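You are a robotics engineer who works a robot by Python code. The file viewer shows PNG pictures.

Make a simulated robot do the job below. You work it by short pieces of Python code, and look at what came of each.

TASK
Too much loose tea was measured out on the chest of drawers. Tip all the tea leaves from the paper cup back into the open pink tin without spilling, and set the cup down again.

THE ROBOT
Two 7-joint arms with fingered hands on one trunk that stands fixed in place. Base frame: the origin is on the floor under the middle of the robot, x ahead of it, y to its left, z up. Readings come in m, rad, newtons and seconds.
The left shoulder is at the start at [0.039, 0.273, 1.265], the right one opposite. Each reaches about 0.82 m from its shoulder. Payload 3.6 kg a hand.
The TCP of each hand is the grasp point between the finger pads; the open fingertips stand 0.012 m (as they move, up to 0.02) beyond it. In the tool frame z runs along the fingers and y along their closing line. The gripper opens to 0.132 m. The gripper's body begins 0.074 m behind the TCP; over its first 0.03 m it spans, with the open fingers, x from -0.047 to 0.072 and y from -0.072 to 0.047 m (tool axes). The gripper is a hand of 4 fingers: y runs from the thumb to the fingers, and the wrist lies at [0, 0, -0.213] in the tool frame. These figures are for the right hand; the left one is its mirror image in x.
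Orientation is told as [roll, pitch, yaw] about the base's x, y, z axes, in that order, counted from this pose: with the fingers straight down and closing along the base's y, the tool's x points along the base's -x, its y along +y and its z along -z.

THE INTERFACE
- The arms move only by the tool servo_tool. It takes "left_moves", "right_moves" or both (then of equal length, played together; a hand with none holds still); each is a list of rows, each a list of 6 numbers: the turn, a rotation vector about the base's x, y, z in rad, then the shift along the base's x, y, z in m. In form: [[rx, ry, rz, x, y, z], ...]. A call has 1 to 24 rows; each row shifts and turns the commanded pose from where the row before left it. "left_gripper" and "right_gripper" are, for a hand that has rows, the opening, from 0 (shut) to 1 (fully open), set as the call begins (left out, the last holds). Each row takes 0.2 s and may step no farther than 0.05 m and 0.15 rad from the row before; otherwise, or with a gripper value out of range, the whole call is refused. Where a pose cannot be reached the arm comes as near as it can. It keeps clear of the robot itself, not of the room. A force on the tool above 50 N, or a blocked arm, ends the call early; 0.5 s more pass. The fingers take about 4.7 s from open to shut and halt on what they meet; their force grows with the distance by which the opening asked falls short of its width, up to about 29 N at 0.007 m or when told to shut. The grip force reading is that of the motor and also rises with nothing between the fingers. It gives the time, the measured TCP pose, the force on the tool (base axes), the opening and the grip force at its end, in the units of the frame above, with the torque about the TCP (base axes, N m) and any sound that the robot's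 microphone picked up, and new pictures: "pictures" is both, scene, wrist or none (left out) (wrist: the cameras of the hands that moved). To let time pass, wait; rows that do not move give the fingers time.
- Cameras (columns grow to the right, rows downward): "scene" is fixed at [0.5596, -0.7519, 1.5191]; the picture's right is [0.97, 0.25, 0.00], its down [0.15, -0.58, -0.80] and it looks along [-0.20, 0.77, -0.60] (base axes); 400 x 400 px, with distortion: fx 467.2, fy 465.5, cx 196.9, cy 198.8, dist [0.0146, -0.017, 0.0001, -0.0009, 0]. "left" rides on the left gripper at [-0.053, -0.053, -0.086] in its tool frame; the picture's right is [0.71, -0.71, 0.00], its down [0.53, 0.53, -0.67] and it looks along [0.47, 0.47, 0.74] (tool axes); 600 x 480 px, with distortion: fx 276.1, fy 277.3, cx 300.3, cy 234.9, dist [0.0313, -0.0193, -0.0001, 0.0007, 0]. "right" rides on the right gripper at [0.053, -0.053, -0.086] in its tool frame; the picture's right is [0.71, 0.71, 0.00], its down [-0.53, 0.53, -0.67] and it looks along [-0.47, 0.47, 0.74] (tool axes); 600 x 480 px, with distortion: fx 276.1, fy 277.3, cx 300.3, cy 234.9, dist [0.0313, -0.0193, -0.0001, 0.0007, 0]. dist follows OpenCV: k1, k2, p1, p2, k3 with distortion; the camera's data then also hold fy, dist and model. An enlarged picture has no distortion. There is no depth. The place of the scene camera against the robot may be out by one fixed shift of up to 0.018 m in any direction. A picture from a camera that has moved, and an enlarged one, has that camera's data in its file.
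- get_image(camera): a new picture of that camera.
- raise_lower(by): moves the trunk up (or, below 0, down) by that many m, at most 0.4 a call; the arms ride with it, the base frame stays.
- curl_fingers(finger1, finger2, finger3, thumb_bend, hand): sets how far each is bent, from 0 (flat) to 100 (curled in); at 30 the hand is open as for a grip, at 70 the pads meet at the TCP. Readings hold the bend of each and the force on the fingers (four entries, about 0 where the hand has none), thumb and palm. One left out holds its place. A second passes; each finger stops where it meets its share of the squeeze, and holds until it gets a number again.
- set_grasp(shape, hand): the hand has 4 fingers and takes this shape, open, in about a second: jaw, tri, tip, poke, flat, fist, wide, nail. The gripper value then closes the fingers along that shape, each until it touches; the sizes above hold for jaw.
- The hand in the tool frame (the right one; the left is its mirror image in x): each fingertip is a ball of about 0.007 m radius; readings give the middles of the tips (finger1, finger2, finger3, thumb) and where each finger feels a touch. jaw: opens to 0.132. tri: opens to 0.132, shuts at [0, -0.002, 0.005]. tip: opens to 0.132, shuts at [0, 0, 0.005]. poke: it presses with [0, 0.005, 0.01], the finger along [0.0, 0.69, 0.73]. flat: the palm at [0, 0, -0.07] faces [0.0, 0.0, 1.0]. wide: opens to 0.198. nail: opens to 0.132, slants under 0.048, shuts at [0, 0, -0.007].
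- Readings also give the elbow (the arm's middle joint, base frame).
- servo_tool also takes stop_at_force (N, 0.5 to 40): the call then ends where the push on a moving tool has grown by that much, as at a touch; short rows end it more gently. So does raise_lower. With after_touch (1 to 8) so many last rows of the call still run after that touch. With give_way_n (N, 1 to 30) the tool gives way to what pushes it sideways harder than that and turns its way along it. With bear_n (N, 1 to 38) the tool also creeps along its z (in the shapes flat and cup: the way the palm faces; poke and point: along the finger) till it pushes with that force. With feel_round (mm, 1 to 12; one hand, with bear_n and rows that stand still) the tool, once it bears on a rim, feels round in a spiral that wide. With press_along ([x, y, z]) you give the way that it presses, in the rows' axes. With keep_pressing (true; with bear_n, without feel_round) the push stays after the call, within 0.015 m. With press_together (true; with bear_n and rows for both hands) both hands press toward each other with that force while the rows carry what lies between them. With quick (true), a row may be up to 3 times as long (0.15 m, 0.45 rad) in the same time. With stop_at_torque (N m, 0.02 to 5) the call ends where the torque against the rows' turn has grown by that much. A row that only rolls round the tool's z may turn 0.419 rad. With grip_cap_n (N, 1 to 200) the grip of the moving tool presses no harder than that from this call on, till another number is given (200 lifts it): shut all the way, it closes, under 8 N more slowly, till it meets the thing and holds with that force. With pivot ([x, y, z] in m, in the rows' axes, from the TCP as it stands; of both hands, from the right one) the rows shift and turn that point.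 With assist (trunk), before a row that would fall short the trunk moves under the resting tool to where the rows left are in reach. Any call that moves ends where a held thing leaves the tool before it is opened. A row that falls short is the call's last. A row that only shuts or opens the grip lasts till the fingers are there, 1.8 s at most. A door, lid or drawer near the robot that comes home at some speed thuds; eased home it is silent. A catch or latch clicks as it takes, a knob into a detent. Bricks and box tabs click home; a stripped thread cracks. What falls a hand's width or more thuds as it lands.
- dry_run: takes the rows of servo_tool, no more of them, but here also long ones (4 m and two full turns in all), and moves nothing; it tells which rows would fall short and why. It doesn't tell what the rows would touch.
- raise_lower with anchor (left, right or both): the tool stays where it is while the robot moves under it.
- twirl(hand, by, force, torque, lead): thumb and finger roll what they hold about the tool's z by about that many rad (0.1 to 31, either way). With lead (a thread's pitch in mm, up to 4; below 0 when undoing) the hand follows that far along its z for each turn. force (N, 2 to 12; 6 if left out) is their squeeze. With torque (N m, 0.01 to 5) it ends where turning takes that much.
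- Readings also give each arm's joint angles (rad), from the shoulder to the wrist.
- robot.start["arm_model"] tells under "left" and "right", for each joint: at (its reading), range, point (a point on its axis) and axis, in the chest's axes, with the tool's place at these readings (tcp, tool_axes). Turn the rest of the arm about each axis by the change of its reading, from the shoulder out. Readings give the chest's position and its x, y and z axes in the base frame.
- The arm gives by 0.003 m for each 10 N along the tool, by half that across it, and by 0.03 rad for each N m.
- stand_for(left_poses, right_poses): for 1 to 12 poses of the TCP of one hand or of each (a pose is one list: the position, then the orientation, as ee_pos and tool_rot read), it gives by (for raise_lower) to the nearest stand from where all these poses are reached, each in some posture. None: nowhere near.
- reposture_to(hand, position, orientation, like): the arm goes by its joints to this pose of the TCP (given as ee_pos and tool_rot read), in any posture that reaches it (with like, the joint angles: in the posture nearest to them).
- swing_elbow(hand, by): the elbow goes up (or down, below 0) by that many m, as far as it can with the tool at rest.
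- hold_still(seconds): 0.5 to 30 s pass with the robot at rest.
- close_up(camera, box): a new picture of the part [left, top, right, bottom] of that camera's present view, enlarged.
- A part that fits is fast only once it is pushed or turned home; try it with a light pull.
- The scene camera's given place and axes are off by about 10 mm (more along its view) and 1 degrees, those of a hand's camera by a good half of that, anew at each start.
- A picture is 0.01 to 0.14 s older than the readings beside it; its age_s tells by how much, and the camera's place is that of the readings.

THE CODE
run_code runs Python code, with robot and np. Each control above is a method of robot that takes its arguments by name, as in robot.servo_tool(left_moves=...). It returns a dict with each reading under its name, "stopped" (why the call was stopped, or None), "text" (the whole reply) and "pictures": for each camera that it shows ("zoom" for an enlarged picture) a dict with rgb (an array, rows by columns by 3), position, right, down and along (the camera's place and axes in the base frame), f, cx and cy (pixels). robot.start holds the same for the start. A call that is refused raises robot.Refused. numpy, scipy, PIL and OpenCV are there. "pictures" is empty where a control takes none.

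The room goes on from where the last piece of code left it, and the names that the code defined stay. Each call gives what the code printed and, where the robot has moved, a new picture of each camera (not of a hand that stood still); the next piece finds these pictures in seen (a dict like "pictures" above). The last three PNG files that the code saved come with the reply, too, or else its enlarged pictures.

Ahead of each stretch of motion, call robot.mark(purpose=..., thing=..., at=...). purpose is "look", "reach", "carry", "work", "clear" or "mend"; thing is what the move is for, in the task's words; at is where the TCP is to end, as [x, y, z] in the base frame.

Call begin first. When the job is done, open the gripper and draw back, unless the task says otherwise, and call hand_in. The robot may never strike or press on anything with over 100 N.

Request:
begin()

```text
The code runs in /workdir/runs/start0.
t: 0.0
left_ee_pos: [0.4189, -0.0097, 1.2556]
left_tool_rot: [0.0, 0.0, 0.002]
left_force: [-0.6, 0.9, 0.6]
left_torque: [0.0, 0.0, 0.02]
left_gripper_width: 0.1317
left_gripper_force: 0.0
left_shape: jaw
left_bend: [30.0, 30.0, 30.0, 30.0]
left_finger forces: [0.0, 0.0, 0.1, 0.1, 0.0, 0.1]
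left_fingertips: [[-0.0732, -0.0003, 0.0048], [0.0002, 0.0727, 0.0051], [0.0738, 0.0003, 0.0045], [-0.0001, -0.073, 0.005]]
left_joint angles: [2.173, 0.497, -1.508, 1.286, -0.932, 1.604, -0.356]
left_elbow: [0.2981, 0.2556, 1.4426]
right_ee_pos: [0.3538, -0.381, 1.2368]
right_tool_rot: [0.0, 0.0, -0.004]
right_force: [0.2, -0.4, 0.2]
right_torque: [0.03, -0.01, 0.0]
right_gripper_width: 0.1318
right_gripper_force: 0.0
right_shape: jaw
right_bend: [30.0, 30.0, 30.0, 30.0]
right_finger forces: [0.0, 0.1, 0.0, 0.0, 0.0, 0.1]
right_fingertips: [[0.0722, 0.0001, 0.0047], [0.0, 0.0718, 0.0046], [-0.0725, -0.0004, 0.0052], [0.0003, -0.0733, 0.0048]]
right_joint angles: [1.312, 1.553, -0.686, 1.953, -1.15, 1.972, 2.412]
right_elbow: [0.1629, -0.5612, 1.3273]
trunk travel left (down, up): [-0.511, 0.164]
chest position: [0.0024, 0.0003, 1.2351]
chest axes: [[1.0, -0.0005, -0.0092], [0.0005, 1.0, 0.0001], [0.0092, -0.0001, 1.0]]
at 0 s; pictures: scene, right, left
```

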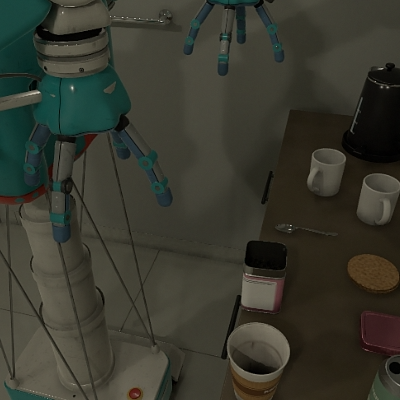

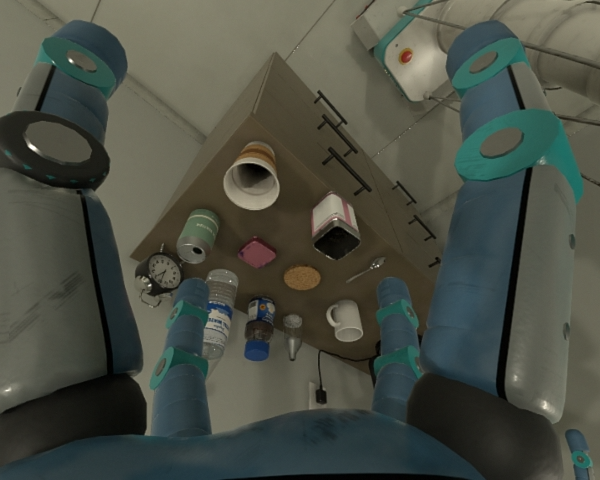

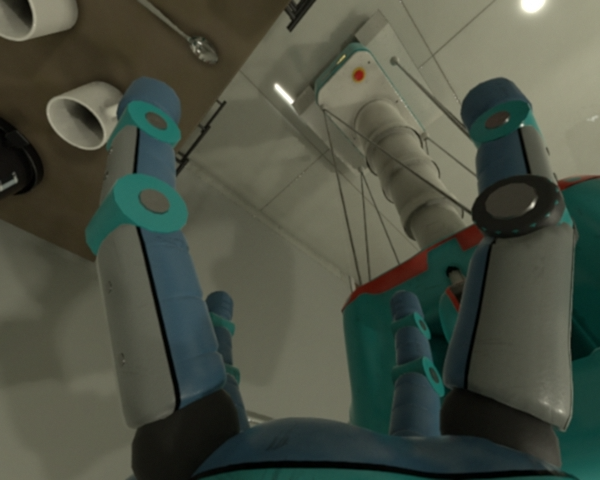

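```python
from PIL import Image
import json
S=robot.start
print(S.keys())
for k,p in S['pictures'].items():
    print(k,{a:b for a,b in p.items() if a!='rgb'})
print(S['arm_model'])
def save(p,name,scale=1):
    im=Image.fromarray(p['rgb'].astype(np.uint8))
    if scale!=1: im=im.resize((int(im.width*scale),int(im.height*scale)),Image.LANCZOS)
    im.save(name)
zs=robot.close_up(camera='scene',box=[200,220,380,400])['pictures']['zoom']
zr=robot.close_up(camera='right',box=[200,120,380,290])['pictures']['zoom']
print({a:b for a,b in zs.items() if a!='rgb'},zs['rgb'].shape)
print({a:b for a,b in zr.items() if a!='rgb'},zr['rgb'].shape)
save(zs,'zs.png');save(zr,'zr.png');save(S['pictures']['right'],'r.png',2)
```

```text
dict_keys(['stopped', 'text', 't', 'left_ee_pos', 'left_tool_rot', 'left_force', 'left_torque', 'left_gripper_width', 'left_gripper_force', 'left_shape', 'left_bend', 'left_finger forces', 'left_fingertips', 'left_joint angles', 'left_elbow', 'right_ee_pos', 'right_tool_rot', 'right_force', 'right_torque', 'right_gripper_width', 'right_gripper_force', 'right_shape', 'right_bend', 'right_finger forces', 'right_fingertips', 'right_joint angles', 'right_elbow', 'trunk travel left (down, up)', 'chest position', 'chest axes', 'pictures', 'arm_model'])
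scene {'position': array([ 0.5596, -0.7519,  1.5191]), 'right': array([0.9673, 0.2537, 0.    ]), 'down': array([ 0.1519, -0.5791, -0.801 ]), 'along': array([-0.2032,  0.7748, -0.5987]), 'f': 467.2, 'cx': 196.9, 'cy': 198.8, 'fy': 465.5, 'dist': array([ 0.0146, -0.017 ,  0.0001, -0.0009,  0.    ]), 'model': 'radial', 'age_s': 0.106}
right {'position': array([ 0.2998, -0.4364,  1.3196]), 'right': array([-7.058e-01,  7.084e-01, -1.000e-04]), 'down': array([0.5266, 0.5247, 0.6689]), 'along': array([ 0.4739,  0.472 , -0.7434]), 'f': 276.1, 'cx': 300.3, 'cy': 234.9, 'fy': 277.3, 'dist': array([ 0.0313, -0.0193, -0.0001,  0.0007,  0.    ]), 'model': 'radial', 'age_s': 0.108}
left {'position': array([ 0.4732, -0.0622,  1.3414]), 'right': array([-0.7075, -0.7068,  0.0012]), 'down': array([-0.5252,  0.5269,  0.6682]), 'along': array([-0.4729,  0.4721, -0.7439]), 'f': 276.1, 'cx': 300.3, 'cy': 234.9, 'fy': 277.3, 'dist': array([ 0.0313, -0.0193, -0.0001,  0.0007,  0.    ]), 'model': 'radial', 'age_s': 0.104}
{'left': {'at': [2.17311, 0.49812, -1.50884, 1.28648, -0.93183, 1.60361, -0.35587], 'range': [[-1.15192, 2.96706], [-0.40143, 2.56563], [-2.56563, 2.56563], [0.03491, 2.51327], [-2.86234, 2.86234], [-2.00713, 2.00713], [-3.00197, 3.00197]], 'point': [[0.019, 0.2146, 0.0015], [0.0355, 0.2734, 0.0316], [0.1111, 0.2756, 0.0868], [0.2912, 0.2522, 0.2116], [0.3448, 0.1746, 0.2326], [0.413, -0.0089, 0.2397], [0.4136, -0.0089, 0.1847]], 'axis': [[0.0002, -0.9554, -0.2955], [-0.5671, -0.2435, 0.7868], [-0.8075, -0.0239, -0.5894], [0.5761, 0.1829, -0.7966], [-0.3482, 0.9367, -0.0367], [0.9372, 0.3488, 0.0091], [-0.0099, 0.0006, 1.0]], 'slides': [False, False, False, False, False, False, False], 'tcp': [0.4151, -0.009, 0.0269], 'tool_axes': [[-1.0, -0.0004, -0.0099], [-0.0004, 1.0, -0.0006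], [0.0099, -0.0006, -1.0]]}, 'right': {'at': [1.31266, 1.55317, -0.68609, 1.95337, -1.15052, 1.9724, 2.41257], 'range': [[-1.15192, 2.96706], [-0.40143, 2.56563], [-2.56563, 2.56563], [0.03491, 2.51327], [-2.86234, 2.86234], [-2.00713, 2.00713], [-3.00197, 3.00197]], 'point': [[0.019, -0.2145, 0.0015], [0.0384, -0.2781, 0.0158], [0.0667, -0.3653, 0.035], [0.1553, -0.558, 0.0946], [0.2281, -0.516, 0.1423], [0.3476, -0.3817, 0.22], [0.3481, -0.3817, 0.165]], 'axis': [[-0.0002, -0.9553, 0.2956], [-0.2545, -0.2858, -0.9239], [0.3017, -0.9311, 0.2049], [-0.5497, 0.0057, 0.8354], [0.61, 0.6859, 0.3967], [-0.7453, 0.6667, -0.0066], [0.0091, 0.0004, -1.0]], 'slides': [False, False, False, False, False, False, False], 'tcp': [0.3496, -0.3816, 0.0071], 'tool_axes': [[-1.0, 0.0007, -0.0091], [0.0007, 1.0, 0.0004], [0.0091, 0.0004, -1.0]]}}
{'position': array([ 0.5596, -0.7519,  1.5191]), 'right': array([0.9673, 0.2537, 0.    ]), 'down': array([ 0.1519, -0.5791, -0.801 ]), 'along': array([-0.2032,  0.7748, -0.5987]), 'f': 1037.1, 'cx': -6.6, 'cy': -47.3, 'age_s': 0.106} (400, 400, 3)
{'position': array([ 0.2998, -0.4364,  1.3196]), 'right': array([-7.058e-01,  7.084e-01, -1.000e-04]), 'down': array([0.5266, 0.5247, 0.6689]), 'along': array([ 0.4739,  0.472 , -0.7434]), 'f': 783.8, 'cx': 329.0, 'cy': 323.0, 'age_s': 0.108} (479, 600, 3)
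at 0 s; pictures: zs.png, zr.png, r.png
```

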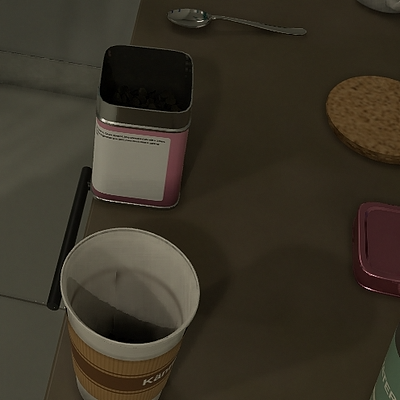

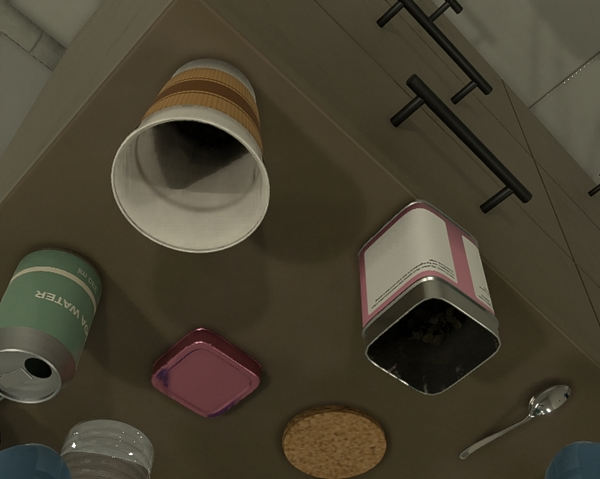

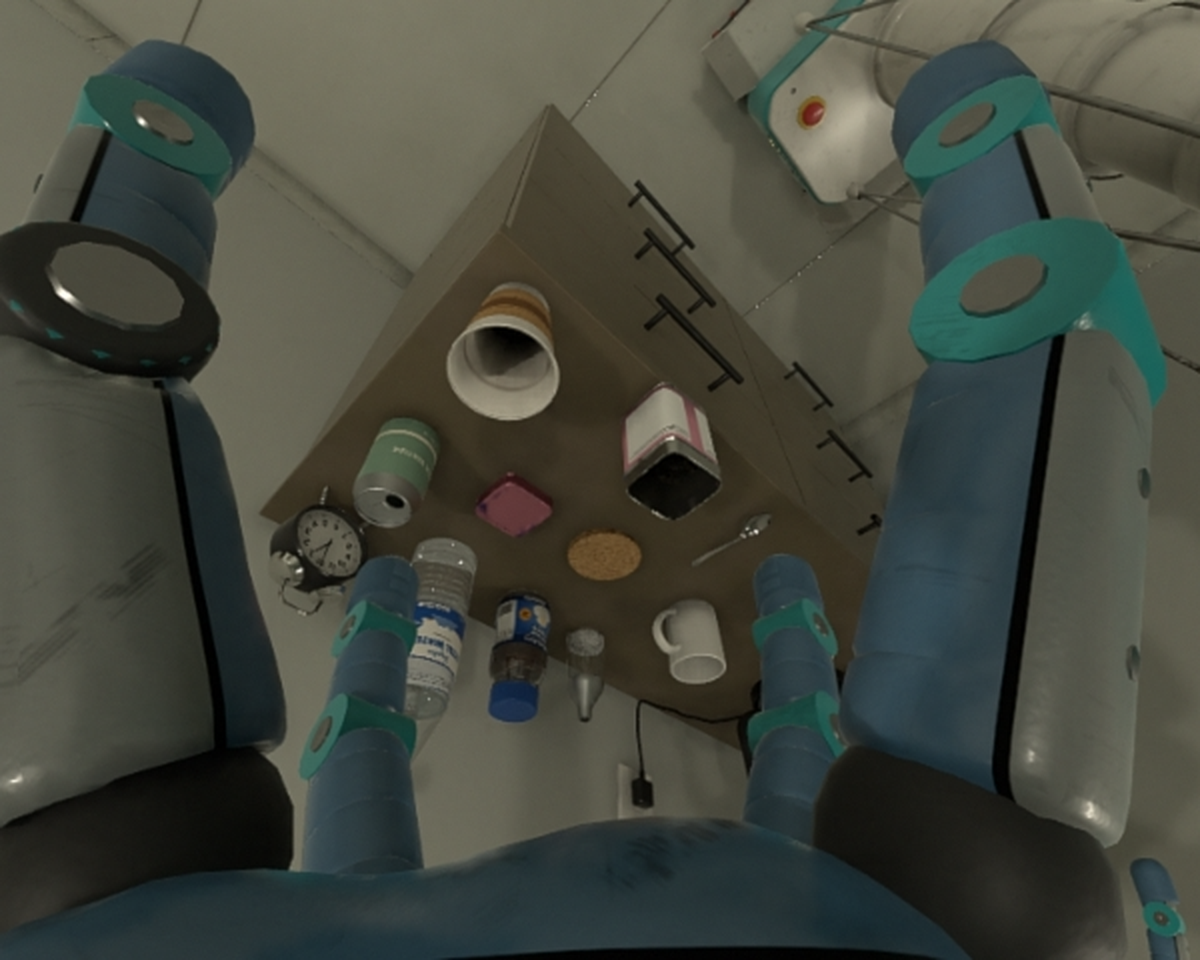

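```python
import cv2
def gam(rgb,g=0.6):
    return (255*(rgb/255.)**g).astype(np.uint8)
def zoom(cam,box,name=None,g=0.6,scale=2):
    z=robot.close_up(camera=cam,box=box)['pictures']['zoom']
    if name:
        im=Image.fromarray(gam(z['rgb'],g)); im=im.resize((int(im.width*scale),int(im.height*scale)),Image.LANCZOS); im.save(name)
    return z
s_cup=zoom('scene',[215,312,303,400],'a.png')
s_tin=zoom('scene',[222,232,308,318],'b.png')
r_cup=zoom('right',[202,135,302,215],'c.png',scale=1.5)
for z in (s_cup,s_tin,r_cup): print(z['f'],z['cx'],z['cy'],z['rgb'].shape)
```

```text
2123.6 -82.3 -515.8 (400, 400, 3)
2166.2 -115.8 -154.5 (400, 400, 3)
1662.8 589.8 597.1 (479, 600, 3)
at 0 s; pictures: a.png, b.png, c.png
```

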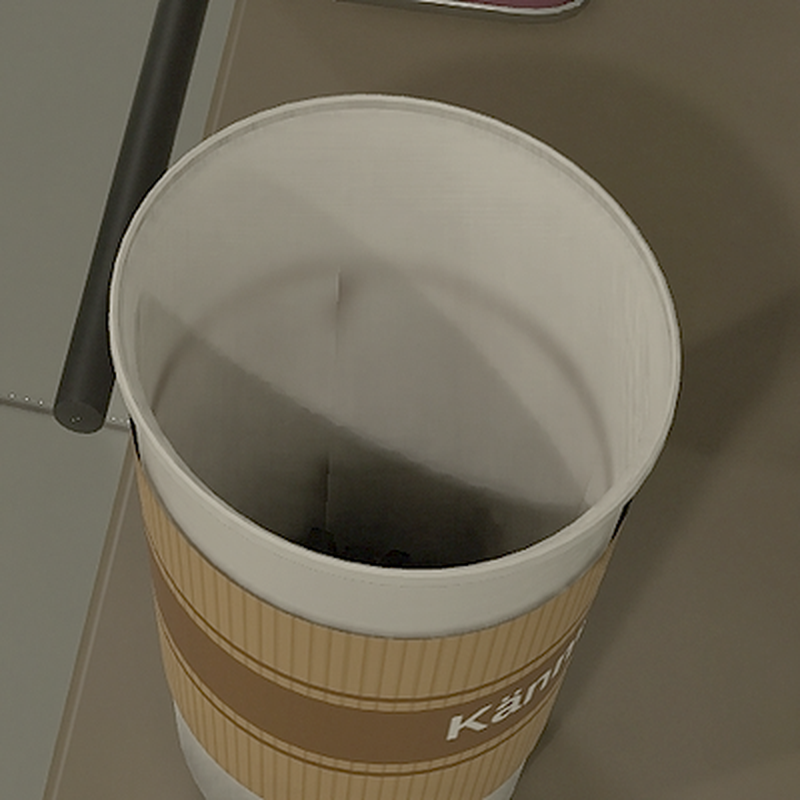

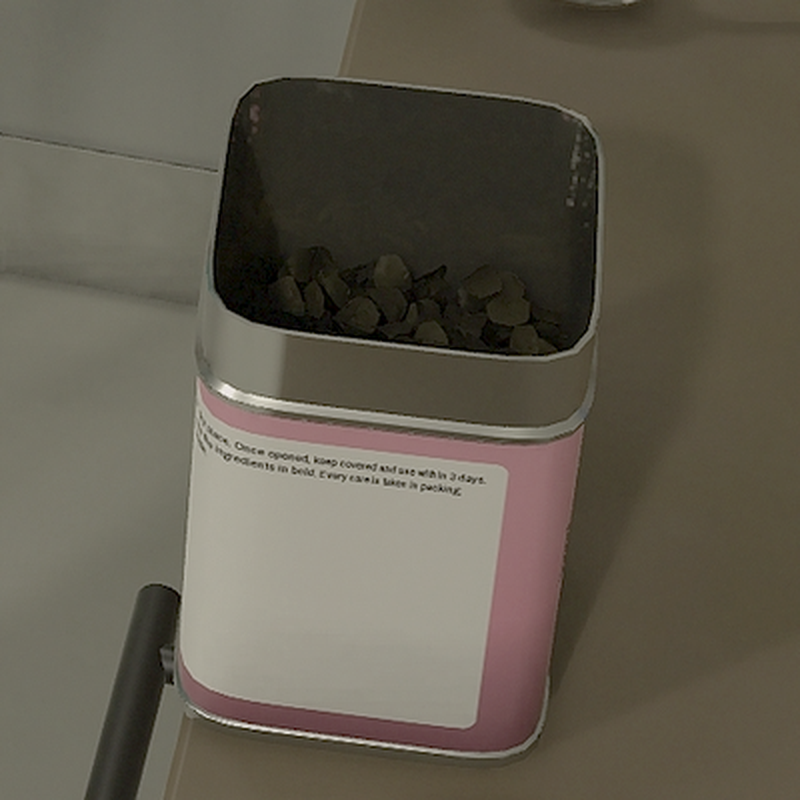

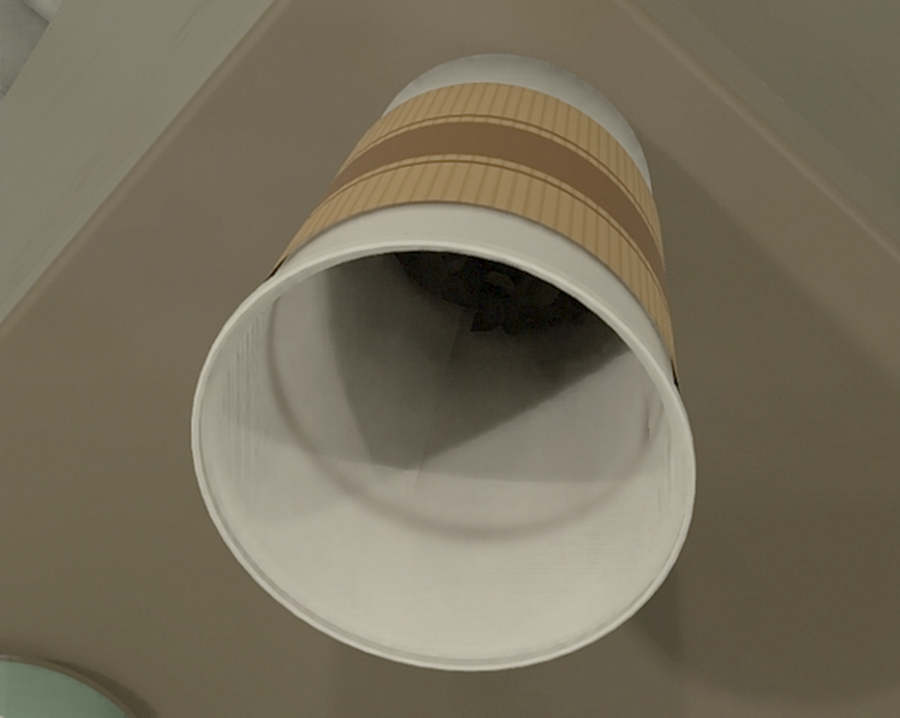

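```python
r_tin=zoom('right',[286,186,386,266],'a.png',scale=1.5)
l_sp=zoom('left',[0,0,300,240],'b.png',scale=1.5)
s_far=zoom('scene',[240,90,400,250],'c.png')
for z in (r_tin,l_sp,s_far): print(z['f'],z['cx'],z['cy'],z['rgb'].shape)
```

```text
1660.9 86.1 292.6 (479, 600, 3)
543.8 600.5 467.9 (479, 600, 3)
1164.3 -106.5 271.8 (400, 400, 3)
at 0 s; pictures: a.png, b.png, c.png
```

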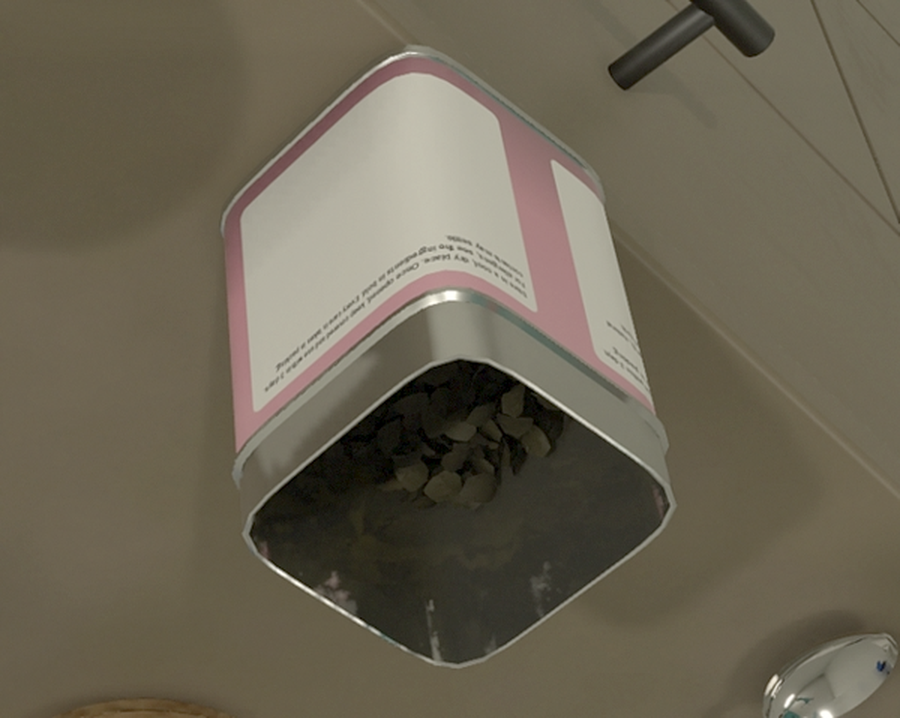

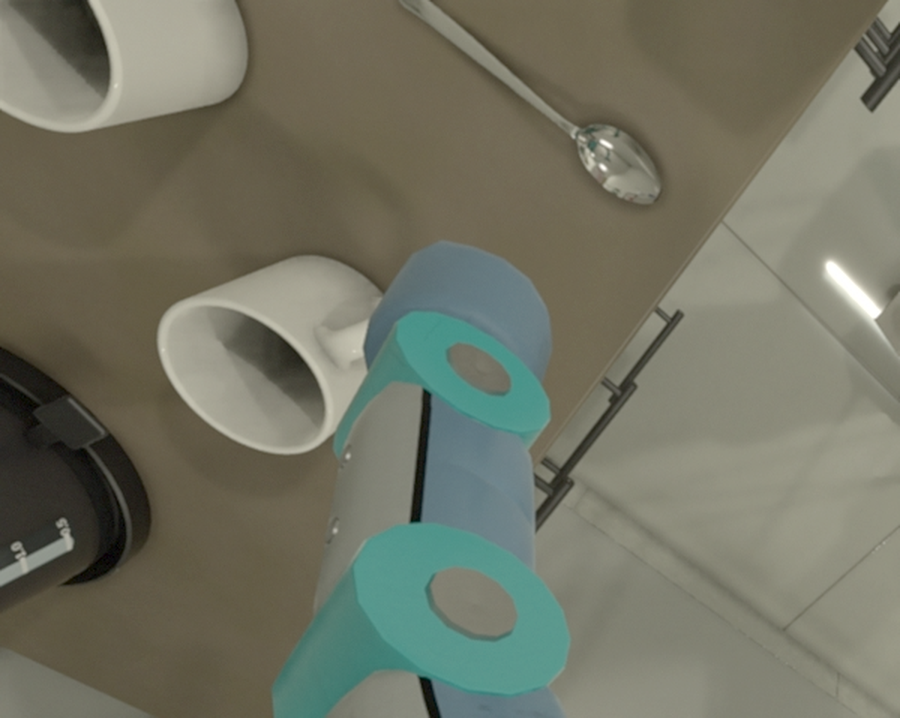

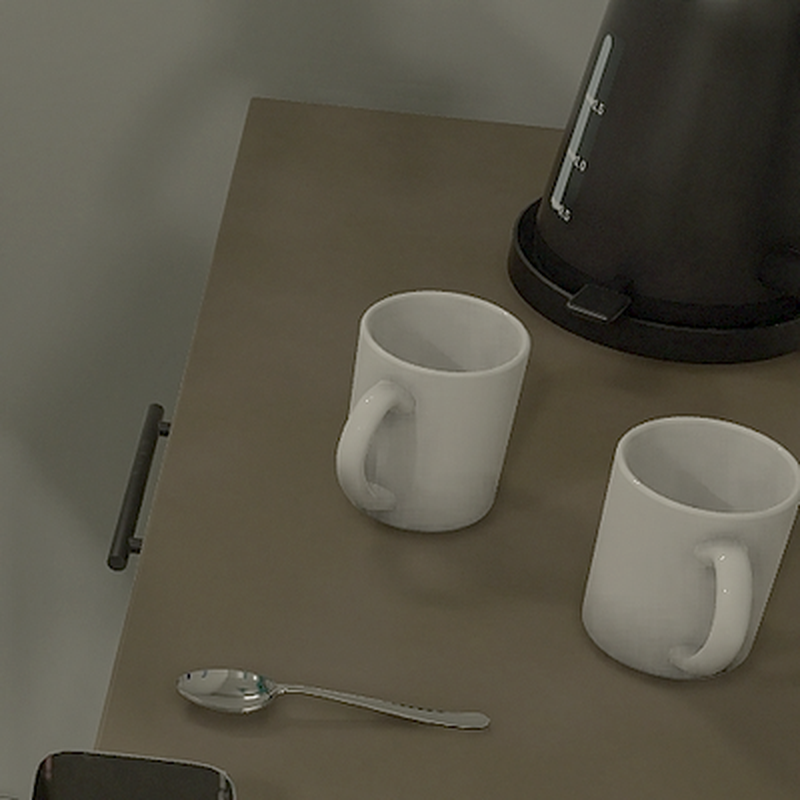

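```python
from scipy.optimize import least_squares
from scipy.spatial.transform import Rotation as Rot
def ray(p,u,v,s=1):
    u=(u+0.5)/s-0.5; v=(v+0.5)/s-0.5
    fy=p.get('fy',p['f'])
    if 'dist' in p:
        K=np.array([[p['f'],0,p['cx']],[0,fy,p['cy']],[0,0,1]])
        x,y=cv2.undistortPoints(np.array([[[u,v]]],float),K,np.array(p['dist']))[0,0]
    else: x=(u-p['cx'])/p['f']; y=(v-p['cy'])/fy
    d=np.array(p['along'])+x*np.array(p['right'])+y*np.array(p['down'])
    return np.array(p['position']),d/np.linalg.norm(d)
def proj(p,X,s=1):
    X=np.atleast_2d(X)-p['position']
    x=X@p['right']/(X@p['along']); y=X@p['down']/(X@p['along'])
    if 'dist' in p:
        k1,k2,p1,p2,k3=p['dist']; r2=x*x+y*y; f=1+k1*r2+k2*r2*r2
        x,y=x*f+2*p1*x*y+p2*(r2+2*x*x),y*f+p1*(r2+2*y*y)+2*p2*x*y
    uv=np.stack([x*p['f']+p['cx'],y*p.get('fy',p['f'])+p['cy']],1)
    return (uv+0.5)*s-0.5
def tri(rays):
    A=np.zeros((3,3));b=np.zeros(3)
    for o,d in rays:
        M=np.eye(3)-np.outer(d,d);A+=M;b+=M@o
    X=np.linalg.solve(A,b)
    return X,[round(float(np.linalg.norm(np.cross(X-o,d))),4) for o,d in rays]
def onz(p,u,v,z,s=1):
    o,d=ray(p,u,v,s); return o+d*(z-o[2])/d[2]
np.set_printoptions(precision=4,suppress=True)
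cup_s=[(109,320),(135,218),(215,135),(360,93),(500,120),(620,210),(682,355),(645,475),(560,548),(420,579),(280,548),(170,465)]
cup_r=[(192,430),(215,340),(290,268),(410,240),(530,258),(630,325),(694,470),(660,575),(580,645),(470,671),(350,645),(245,565)]
def circfit(P):
    P=np.array(P)[:,:2]
    A=np.c_[2*P,np.ones(len(P))]; s=np.linalg.lstsq(A,(P**2).sum(1),rcond=None)[0]
    r=np.sqrt(s[2]+s[0]**2+s[1]**2); return s[:2],r,np.std(np.linalg.norm(P-s[:2],axis=1))
for z in np.arange(0.9,1.06,0.02):
    print(round(z,3),circfit([onz(s_cup,u,v,z,2) for u,v in cup_s]),circfit([onz(r_cup,u,v,z,1.5) for u,v in cup_r]))
# tin corners
ts=[(228,312),(580,350),(590,120),(252,85)]
tr=[(462,358),(246,530),(452,667),(674,508)]
for a,b in zip(ts,tr): print(tri([ray(s_tin,*a,2),ray(r_tin,*b,1.5)]))
print('spoon tip',tri([ray(s_far,177,683,2),ray(zr,571,387),ray(l_sp,655,200,1.5)]))
print('spoon tip',tri([ray(zr,571,387),ray(l_sp,655,200,1.5)]))
print('spoon neck',tri([ray(s_far,275,689,2),ray(zr,531,415),ray(l_sp,577,133,1.5)]),tri([ray(zr,531,415),ray(l_sp,577,133,1.5)]))
print('spoon end',tri([ray(s_far,490,721,2),ray(zr,460,458)]))
```

```text
0.9 (array([ 0.5395, -0.3001]), np.float64(0.04836469241808499), np.float64(0.00020046656041431172)) (array([ 0.5482, -0.3108]), np.float64(0.048957977044575565), np.float64(0.00048736113568772366))
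0.92 (array([ 0.5402, -0.3147]), np.float64(0.046802273021600595), np.float64(0.00019399049643710123)) (array([ 0.5364, -0.3168]), np.float64(0.04662442237133306), np.float64(0.00046413133894379117))
0.94 (array([ 0.5408, -0.3293]), np.float64(0.04523985362512274), np.float64(0.00018751443245990952)) (array([ 0.5245, -0.3228]), np.float64(0.04429086769809399), np.float64(0.00044090154219985267))
0.96 (array([ 0.5415, -0.3439]), np.float64(0.04367743422863926), np.float64(0.00018103836848269402)) (array([ 0.5127, -0.3288]), np.float64(0.041957313024857286), np.float64(0.000417671745455935))
0.98 (array([ 0.5421, -0.3585]), np.float64(0.04211501483215613), np.float64(0.0001745623045054863)) (array([ 0.5008, -0.3348]), np.float64(0.03962375835161443), np.float64(0.000394441948711997))
1.0 (array([ 0.5428, -0.3731]), np.float64(0.04055259543567646), np.float64(0.0001680862405282898)) (array([ 0.489 , -0.3408]), np.float64(0.037290203678373005), np.float64(0.0003712121519680612))
1.02 (array([ 0.5434, -0.3877]), np.float64(0.038990176039199236), np.float64(0.00016161017655109494)) (array([ 0.4772, -0.3468]), np.float64(0.034956649005135884), np.float64(0.0003479823552241276))
1.04 (array([ 0.5441, -0.4022]), np.float64(0.03742775664271699), np.float64(0.00015513411257388424)) (array([ 0.4653, -0.3527]), np.float64(0.03262309433189251), np.float64(0.0003247525584801888))
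1.06 (array([ 0.5447, -0.4168]), np.float64(0.035865337246233704), np.float64(0.00014865804859670047)) (array([ 0.4535, -0.3587]), np.float64(0.030289539658657695), np.float64(0.0003015227617362521))
(array([ 0.4924, -0.1443,  0.9145]), [0.0011, 0.0011])
(array([ 0.5598, -0.1394,  0.9155]), [0.002, 0.002])
(array([ 0.555 , -0.0735,  0.9167]), [0.0013, 0.0013])
(array([ 0.4862, -0.0785,  0.9159]), [0.0006, 0.0006])
spoon tip (array([0.5152, 0.1021, 0.8139]), [0.0091, 0.0039, 0.0129])
spoon tip (array([0.5085, 0.0958, 0.8237]), [0.0077, 0.0077])
spoon neck (array([0.5613, 0.1037, 0.818 ]), [0.0077, 0.005, 0.0126]) (array([0.5546, 0.0976, 0.8274]), [0.0081, 0.0081])
spoon end (array([0.6684, 0.1257, 0.8016]), [0.0005, 0.0005])
at 0 s; pictures: none, as the robot has not moved
```

```python
print('tin base',tri([ray(s_tin,187,712,2),ray(r_tin,418,46,1.5)]),tri([ray(s_tin,538,752,2),ray(r_tin,222,220,1.5)]))
print('coaster', tri([ray(S['pictures']['scene'],374,272),ray(zr,334,444)]))
R=S['pictures']['right']
for zt in (0.79,0.80,0.81):
    print('zt',zt)
    print(' corner',onz(R,503,232,zt,2),'back corner',onz(R,260,513,zt,2),'front edge',onz(r_tin,899,495,zt,1.5),onz(r_tin,360,0,zt,1.5),onz(s_far,251,98,zt,2),onz(s_cup,45,799,zt,2))
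    print(' cup base',circfit([onz(r_cup,u,v,zt,1.5) for u,v in [(385,112),(410,84),(450,61),(500,54),(550,63),(600,92),(635,135),(650,180)]]))
    for n,(u,v) in dict(can=(408,445),lid=(514,505),clock=(335,530),water=(445,565),coaster=(604,555),bottle=(523,610),mug=(690,620)).items():
        print(' ',n,onz(R,u,v,zt,2))
mouth_r=[(462,358),(425,368),(340,437),(255,510),(246,530),(254,555),(340,610),(422,660),(452,667),(487,658),(570,596),(662,530),(674,508),(667,483),(580,420),(497,364)]
print(np.array([onz(r_tin,u,v,0.916,1.5) for u,v in mouth_r]))
```

```text
tin base (array([ 0.4911, -0.1446,  0.7961]), [0.0012, 0.0012]) (array([ 0.5636, -0.1385,  0.7962]), [0.0028, 0.0028])
coaster (array([0.7428, 0.0129, 0.8064]), [0.0018, 0.0018])
zt 0.79
 corner [ 0.4921 -0.3733  0.79  ] back corner [ 1.0241 -0.3768  0.79  ] front edge [0.4944 0.0744 0.79  ] [ 0.4939 -0.1627  0.79  ] [0.4945 0.7812 0.79  ] [ 0.49   -0.3365  0.79  ]
 cup base (array([ 0.5443, -0.3131]), np.float64(0.03197713800891204), np.float64(5.9792735284702996e-05))
  can [ 0.7762 -0.2987  0.79  ]
  lid [ 0.7664 -0.1396  0.79  ]
  clock [ 0.9846 -0.2877  0.79  ]
  water [ 0.9414 -0.1322  0.79  ]
  coaster [0.7545 0.0226 0.79  ]
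  bottle [0.9497 0.0275 0.79  ]
  mug [0.772  0.2468 0.79  ]
zt 0.8
 corner [ 0.4885 -0.3745  0.8   ] back corner [ 1.0104 -0.3779  0.8   ] front edge [0.4907 0.0648 0.8   ] [ 0.4903 -0.1679  0.8   ] [0.4954 0.7602 0.8   ] [ 0.4909 -0.3422  0.8   ]
 cup base (array([ 0.5397, -0.3154]), np.float64(0.031373340085782735), np.float64(5.866371837978984e-05))
  can [ 0.7672 -0.3013  0.8   ]
  lid [ 0.7576 -0.1452  0.8   ]
  clock [ 0.9717 -0.2905  0.8   ]
  water [ 0.9293 -0.1379  0.8   ]
  coaster [0.7459 0.0139 0.8   ]
  bottle [0.9374 0.0187 0.8   ]
  mug [0.7631 0.2339 0.8   ]
zt 0.81
 corner [ 0.4848 -0.3757  0.81  ] back corner [ 0.9967 -0.3791  0.81  ] front edge [0.4871 0.0551 0.81  ] [ 0.4866 -0.1731  0.81  ] [0.4963 0.7391 0.81  ] [ 0.4919 -0.3479  0.81  ]
 cup base (array([ 0.5351, -0.3178]), np.float64(0.03076954216264987), np.float64(5.753470147486115e-05))
  can [ 0.7582 -0.3039  0.81  ]
  lid [ 0.7488 -0.1508  0.81  ]
  clock [ 0.9587 -0.2933  0.81  ]
  water [ 0.9172 -0.1437  0.81  ]
  coaster [0.7373 0.0052 0.81  ]
  bottle [0.9251 0.01   0.81  ]
  mug [0.7542 0.221  0.81  ]
[[ 0.491  -0.1466  0.916 ]
 [ 0.4984 -0.15    0.916 ]
 [ 0.5243 -0.1481  0.916 ]
 [ 0.5524 -0.1452  0.916 ]
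 [ 0.558  -0.1421  0.916 ]
 [ 0.5622 -0.1351  0.916 ]
 [ 0.5604 -0.1078  0.916 ]
 [ 0.558  -0.0814  0.916 ]
 [ 0.5546 -0.0745  0.916 ]
 [ 0.5467 -0.071   0.916 ]
 [ 0.5198 -0.0737  0.916 ]
 [ 0.4919 -0.0757  0.916 ]
 [ 0.4858 -0.0793  0.916 ]
 [ 0.4823 -0.0866  0.916 ]
 [ 0.4843 -0.115   0.916 ]
 [ 0.4868 -0.14    0.916 ]]
at 0 s; pictures: none, as the robot has not moved
```

```python
s_hand=zoom('scene',[0,20,230,250],'a.png',scale=2.5)
s_lh=zoom('scene',[175,0,295,120],'b.png')
r_in=zoom('right',[242,156,274,182],'c.png',g=0.35,scale=1.5)
for z in (s_hand,s_lh,r_in): print(z['f'],z['cx'],z['cy'],z['rgb'].shape)
R0=np.diag([-1.,1,-1])
def toolR(rpy): return Rot.from_euler('xyz',rpy).as_matrix()@R0
def rpy_of(Rm): return Rot.from_matrix(Rm@R0.T).as_euler('xyz')
Rt=toolR(S['right_tool_rot']);Pt=np.array(S['right_ee_pos'])
print(proj(s_hand,Pt+np.array(S['right_fingertips'])@Rt.T,2.5))
print(proj(R,Pt+np.array(S['right_fingertips'])@Rt.T,2))
print(proj(s_lh,np.array(S['left_ee_pos'])+np.array(S['left_fingertips'])@toolR(S['left_tool_rot']).T,2))
print('cam in tool',Rt.T@(R['position']-Pt))
for z in (0.805,0.815,0.825,0.835): 
    X=onz(r_cup,490,330,z,1.5); print(z,np.linalg.norm(X[:2]-[0.539,-0.3155]))
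```

```text
810.6 341.4 310.7 (400, 400, 3)
1555.6 73.0 663.0 (400, 400, 3)
4238.5 948.4 1243.9 (479, 600, 3)
[[168.085  670.0685]
 [539.3508 567.1135]
 [708.237  759.3647]
 [288.1597 897.313 ]]
[[955.3516 206.5955]
 [791.9544 606.6647]
 [415.8771 604.5905]
 [258.3122 197.5882]]
[[657.078  391.9834]
 [412.9762 272.1272]
 [ 70.033  337.0536]
 [295.579  474.6177]]
cam in tool [ 0.0538 -0.0556 -0.0828]
0.805 0.03370778386066822
0.815 0.0278635327061089
0.825 0.022028452715189207
0.835 0.016212449391757734
at 0 s; pictures: a.png, b.png, c.png
```

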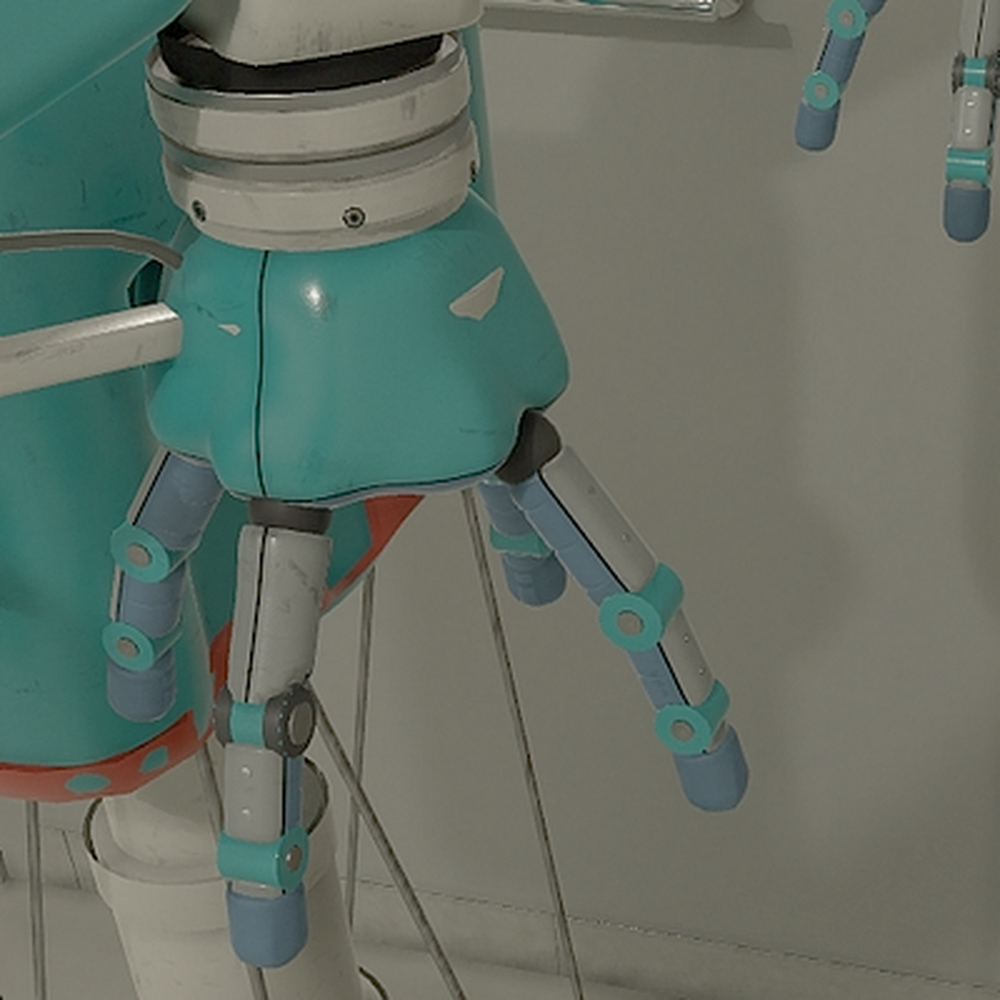

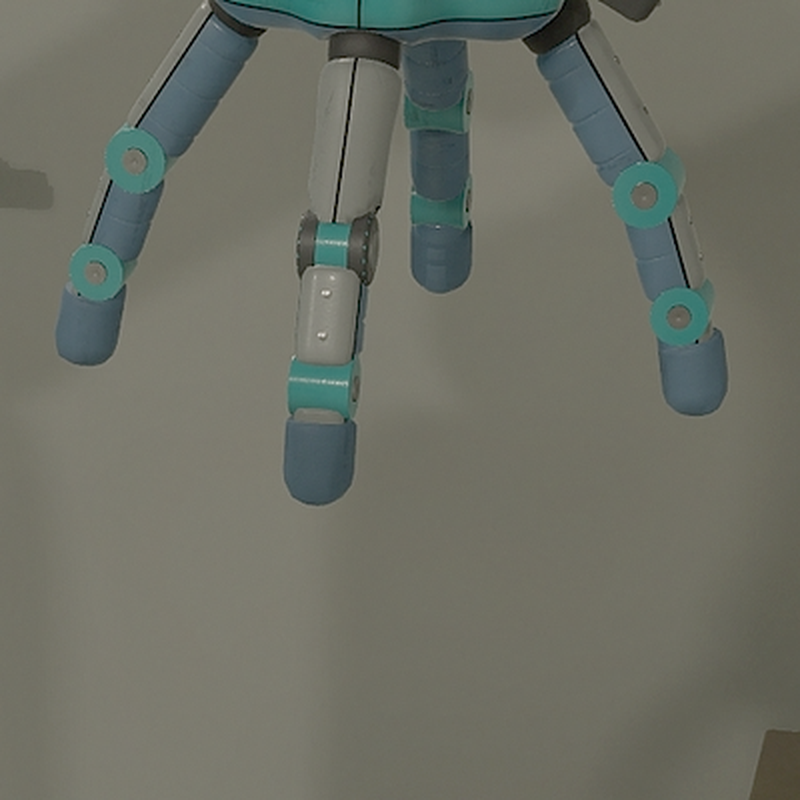

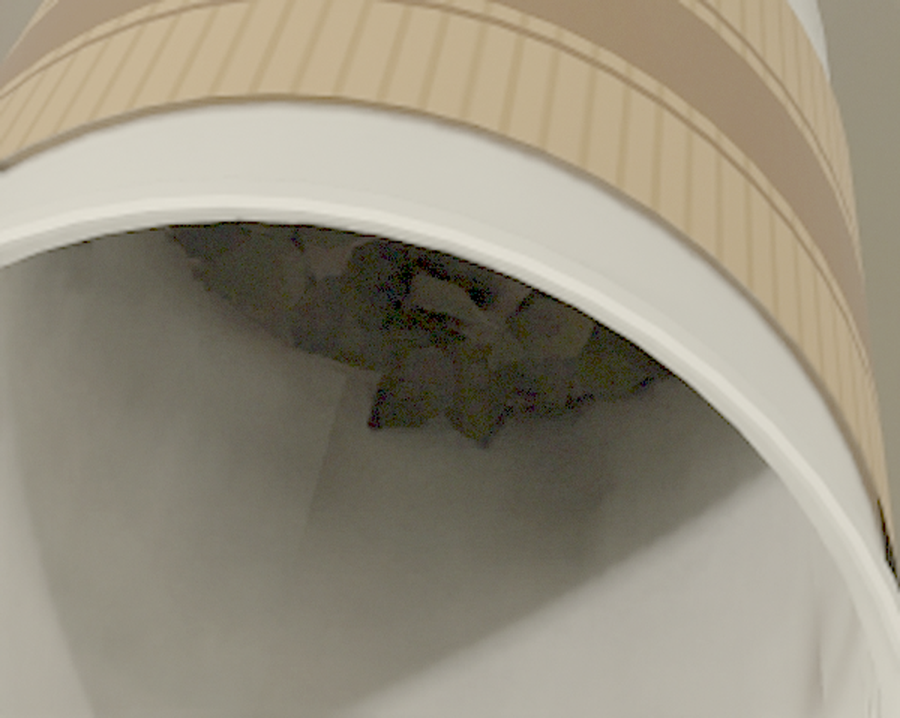

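```python
rA=zoom('right',[0,0,300,240],'a.png',scale=1.5,g=0.8)
rB=zoom('right',[300,0,600,240],'b.png',scale=1.5,g=0.8)
rC=zoom('right',[140,200,440,440],'c.png',scale=2,g=0.8)
for z in (rA,rB,rC): print(z['f'],z['cx'],z['cy'],z['rgb'].shape)
```

```text
543.8 600.5 467.9 (479, 600, 3)
547.3 0.7 468.3 (479, 600, 3)
556.6 320.6 70.7 (479, 600, 3)
at 0 s; pictures: a.png, b.png, c.png
```

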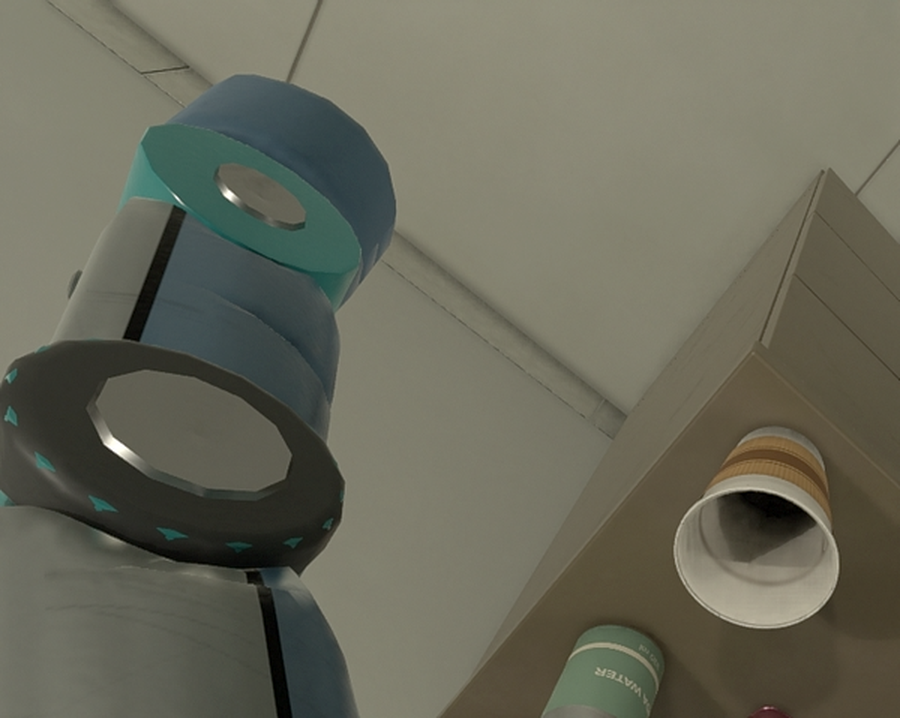

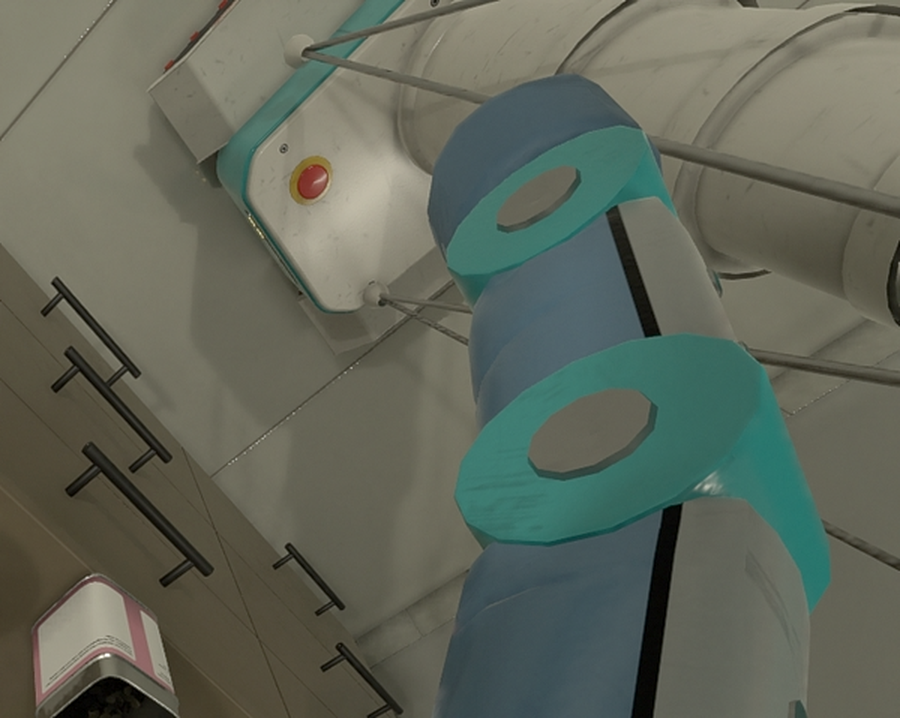

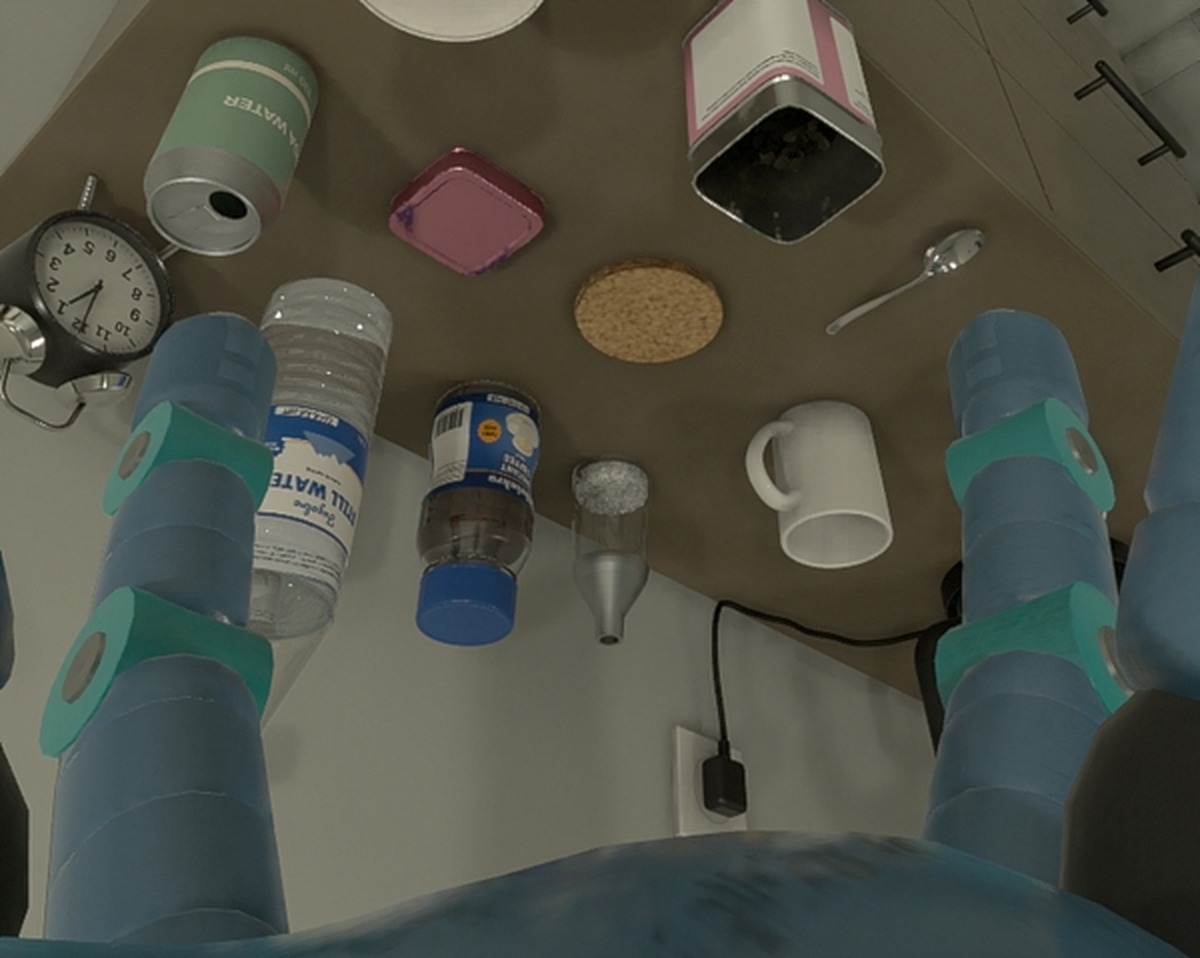

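```python
Rl=toolR(S['left_tool_rot']);Pl=np.array(S['left_ee_pos'])
def corr(p,d):
    # d: shift(3) and turn(3) in the camera's own axes
    M=np.c_[p['right'],p['down'],p['along']]
    M2=M@Rot.from_rotvec(d[3:]).as_matrix()
    q=dict(p);q['position']=p['position']+M@d[:3];q['right'],q['down'],q['along']=M2.T
    return q
def sdsq(P,c,yaw,hw,rc):
    q=(np.array(P)[:,:2]-c)@np.array([[np.cos(yaw),-np.sin(yaw)],[np.sin(yaw),np.cos(yaw)]])
    q=np.abs(q)-(hw-rc)
    return np.linalg.norm(np.maximum(q,0),axis=1)+np.minimum(q.max(1),0)-rc
mouth_s=[(210,290),(222,314),(250,327),(400,345),(540,361),(576,355),(598,328),(602,240),(604,150),(592,120),(556,101),(420,88),(288,76),(256,82),(237,102),(223,195)]
def res(x,show=False):
    ds,dr=x[:6],x[6:12]; r1,z1,w1,r2,z2,w2=x[12:18]
    cx,cy,cz,cr=x[18:22]; tx,ty,tz,tyaw,thw,trc=x[22:28]; zt,br=x[28:30]; dR=x[30:33]
    Rtt=Rot.from_rotvec(dR).as_matrix()@Rt
    out=[]
    def ob(p,d,s,X,uv,sig): out.extend((proj(corr(p,d),X,s)[0]-uv)/sig)
    W=lambda t:Pt+Rt@np.array(t); W2=lambda t:Pt+Rtt@np.array(t); L=lambda t:Pl+Rl@np.array(t)
    ob(rA,dr,1.5,W((w1,-r1,z1)),(262,194),6);ob(rB,dr,1.5,W((r1,-w1,z1)),(536,196),6);ob(rB,dr,1.5,W((r2,-w2,z2)),(592,429),8)
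    ob(rC,dr,2,W((-r1,-w1,z1)),(133,453),4);ob(rC,dr,2,W((-r2,-w2,z2)),(82,665),4);ob(rC,dr,2,W((w1,r1,z1)),(1083,449),4);ob(rC,dr,2,W((w2,r2,z2)),(1116,660),5)
    for t,uv in [((r2,-w2,z2),(139,554)),((r1,-w1,z1),(127,647)),((-r2,-w2,z2),(629,622)),((-r1,-w1,z1),(680,729)),((-w1,-r1,z1),(294,858)),((.073,0,.005),(141,690)),((0,.073,.005),(535,576)),((-.073,0,.005),(715,777)),((0,-.073,.005),(268,930))]:
        ob(s_hand,ds,2.5,W2(t),uv,3)
    for t,uv in [((-r2,-w2,z2),(643,196)),((-r1,-w1,z1),(679,316)),((r2,-w2,z2),(134,160)),((r1,-w1,z1),(95,272)),((-w1,-r1,z1),(354,392)),((-w2,r2,z2),(468,108)),((-w1,r1,z1),(468,204)),((-.073,0,.005),(695,383)),((0,.073,.005),(441,263)),((.073,0,.005),(86,335)),((0,-.073,.005),(319,470))]:
        ob(s_lh,ds,2,L(t),uv,3)
    n1=len(out)
    for p,d,s,pts in ((s_cup,ds,2,cup_s),(r_cup,dr,1.5,cup_r)):
        q=corr(p,d); out.extend([(np.linalg.norm(onz(q,u,v,cz,s)[:2]-[cx,cy])-cr)/0.0005 for u,v in pts])
    for p,d,s,pts in ((s_tin,ds,2,mouth_s),(r_tin,dr,1.5,mouth_r)):
        q=corr(p,d); out.extend(sdsq([onz(q,u,v,tz,s) for u,v in pts],[tx,ty],tyaw,thw,trc)/0.0005)
    q=corr(r_cup,dr); out.extend([(np.linalg.norm(onz(q,u,v,zt,1.5)[:2]-[cx,cy])-br)/0.0005 for u,v in [(385,112),(410,84),(450,61),(500,54),(550,63),(600,92),(635,135),(650,180)]])
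    for a,b in [((177,683),(571,387)),((275,689),(531,415)),((490,721),(460,458))]:
        (o1,d1),(o2,d2)=ray(corr(s_far,ds),*a,2),ray(corr(zr,dr),*b); n=np.cross(d1,d2); out.append((o1-o2)@n/np.linalg.norm(n)/0.002)
    if show: print(np.round(out[:n1],1),np.round(out[n1:],1))
    out.extend(ds/[.012,.012,.02,.017,.017,.017]);out.extend(dr/[.006,.006,.008,.01,.01,.01]);out.extend(dR/0.003)
    return np.array(out)
x0=np.r_[np.zeros(12),.07,-.01,.007,.06,-.035,.008,.539,-.315,.917,.047,.523,-.11,.916,.08,.038,.012,.8,.031,0,0,0]
sol=least_squares(res,x0,x_scale=0.001);x=sol.x;res(x,True)
sd=np.sqrt(np.diag(np.linalg.inv(sol.jac.T@sol.jac)))
for n,s_ in dict(scene=slice(0,6),right=slice(6,12),pins=slice(12,18),cup=slice(18,22),tin=slice(22,28),table=slice(28,30),dR=slice(30,33)).items(): print(n,x[s_],sd[s_])
DS,DR=x[:6].copy(),x[6:12].copy(); XB=x.copy()
```

```text
[ 0.5  0.   0.7 -0.   0.   0.4 -0.5 -0.  -0.  -0.2 -0.8  0.2 -0.  -0.1
 -0.4  0.2 -0.4  0.1  0.1  0.   0.8  0.4 -0.3 -0.3  0.  -0.2  0.9  0.3
 -0.   0.2 -0.3 -0.3 -0.   0.1 -0.6  0.7  0.2  0.9  0.3  0.9  0.6 -1.1
 -0.2 -1.6 -0.3 -0.5 -0.7 -0.1 -0.3  0.2  0.6  0.1 -0.1 -0.2] [ 0.1 -0.4  0.1  1.   0.7 -0.7  0.3  0.1  0.3  0.2  0.2 -0.3 -0.3  0.
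  0.1 -0.9  0.9  0.7 -0.3 -1.9 -0.7  0.8  0.5 -0.5  0.8  1.8  0.6  0.1
  0.1  0.3 -0.3  0.2 -0.   0.7  1.6  0.4 -0.5 -0.  -0.5 -0.1 -1.5 -0.8
 -0.1 -0.6 -0.9 -0.   0.5  0.4 -0.2 -0.8 -1.3 -0.1 -0.4  0.1  0.7 -0.
 -0.  -0.3 -0.  -0.2  0.1  0.2  0.2  0.1  0.2  0.3  0.1]
scene [ 0.0013 -0.0007  0.028   0.0083 -0.0093  0.0059] [0.0013 0.0009 0.0016 0.0017 0.0022 0.0017]
right [0.0043 0.0085 0.008  0.006  0.0062 0.0029] [0.0004 0.0004 0.0005 0.0019 0.0031 0.002 ]
pins [ 0.0687 -0.012   0.0069  0.0587 -0.0386  0.0074] [0.0003 0.0004 0.0002 0.0003 0.0004 0.0003]
cup [ 0.528  -0.3098  0.9345  0.0446] [0.0008 0.0012 0.002  0.0002]
tin [ 0.5117 -0.1159  0.9354  0.0878  0.0357  0.0115] [0.0008 0.0024 0.0025 0.0063 0.0002 0.0007]
table [0.8248 0.0298] [0.0032 0.0005]
dR [ 0.0006 -0.0004  0.001 ] [0.0028 0.0026 0.0026]
at 0 s; pictures: none, as the robot has not moved
```

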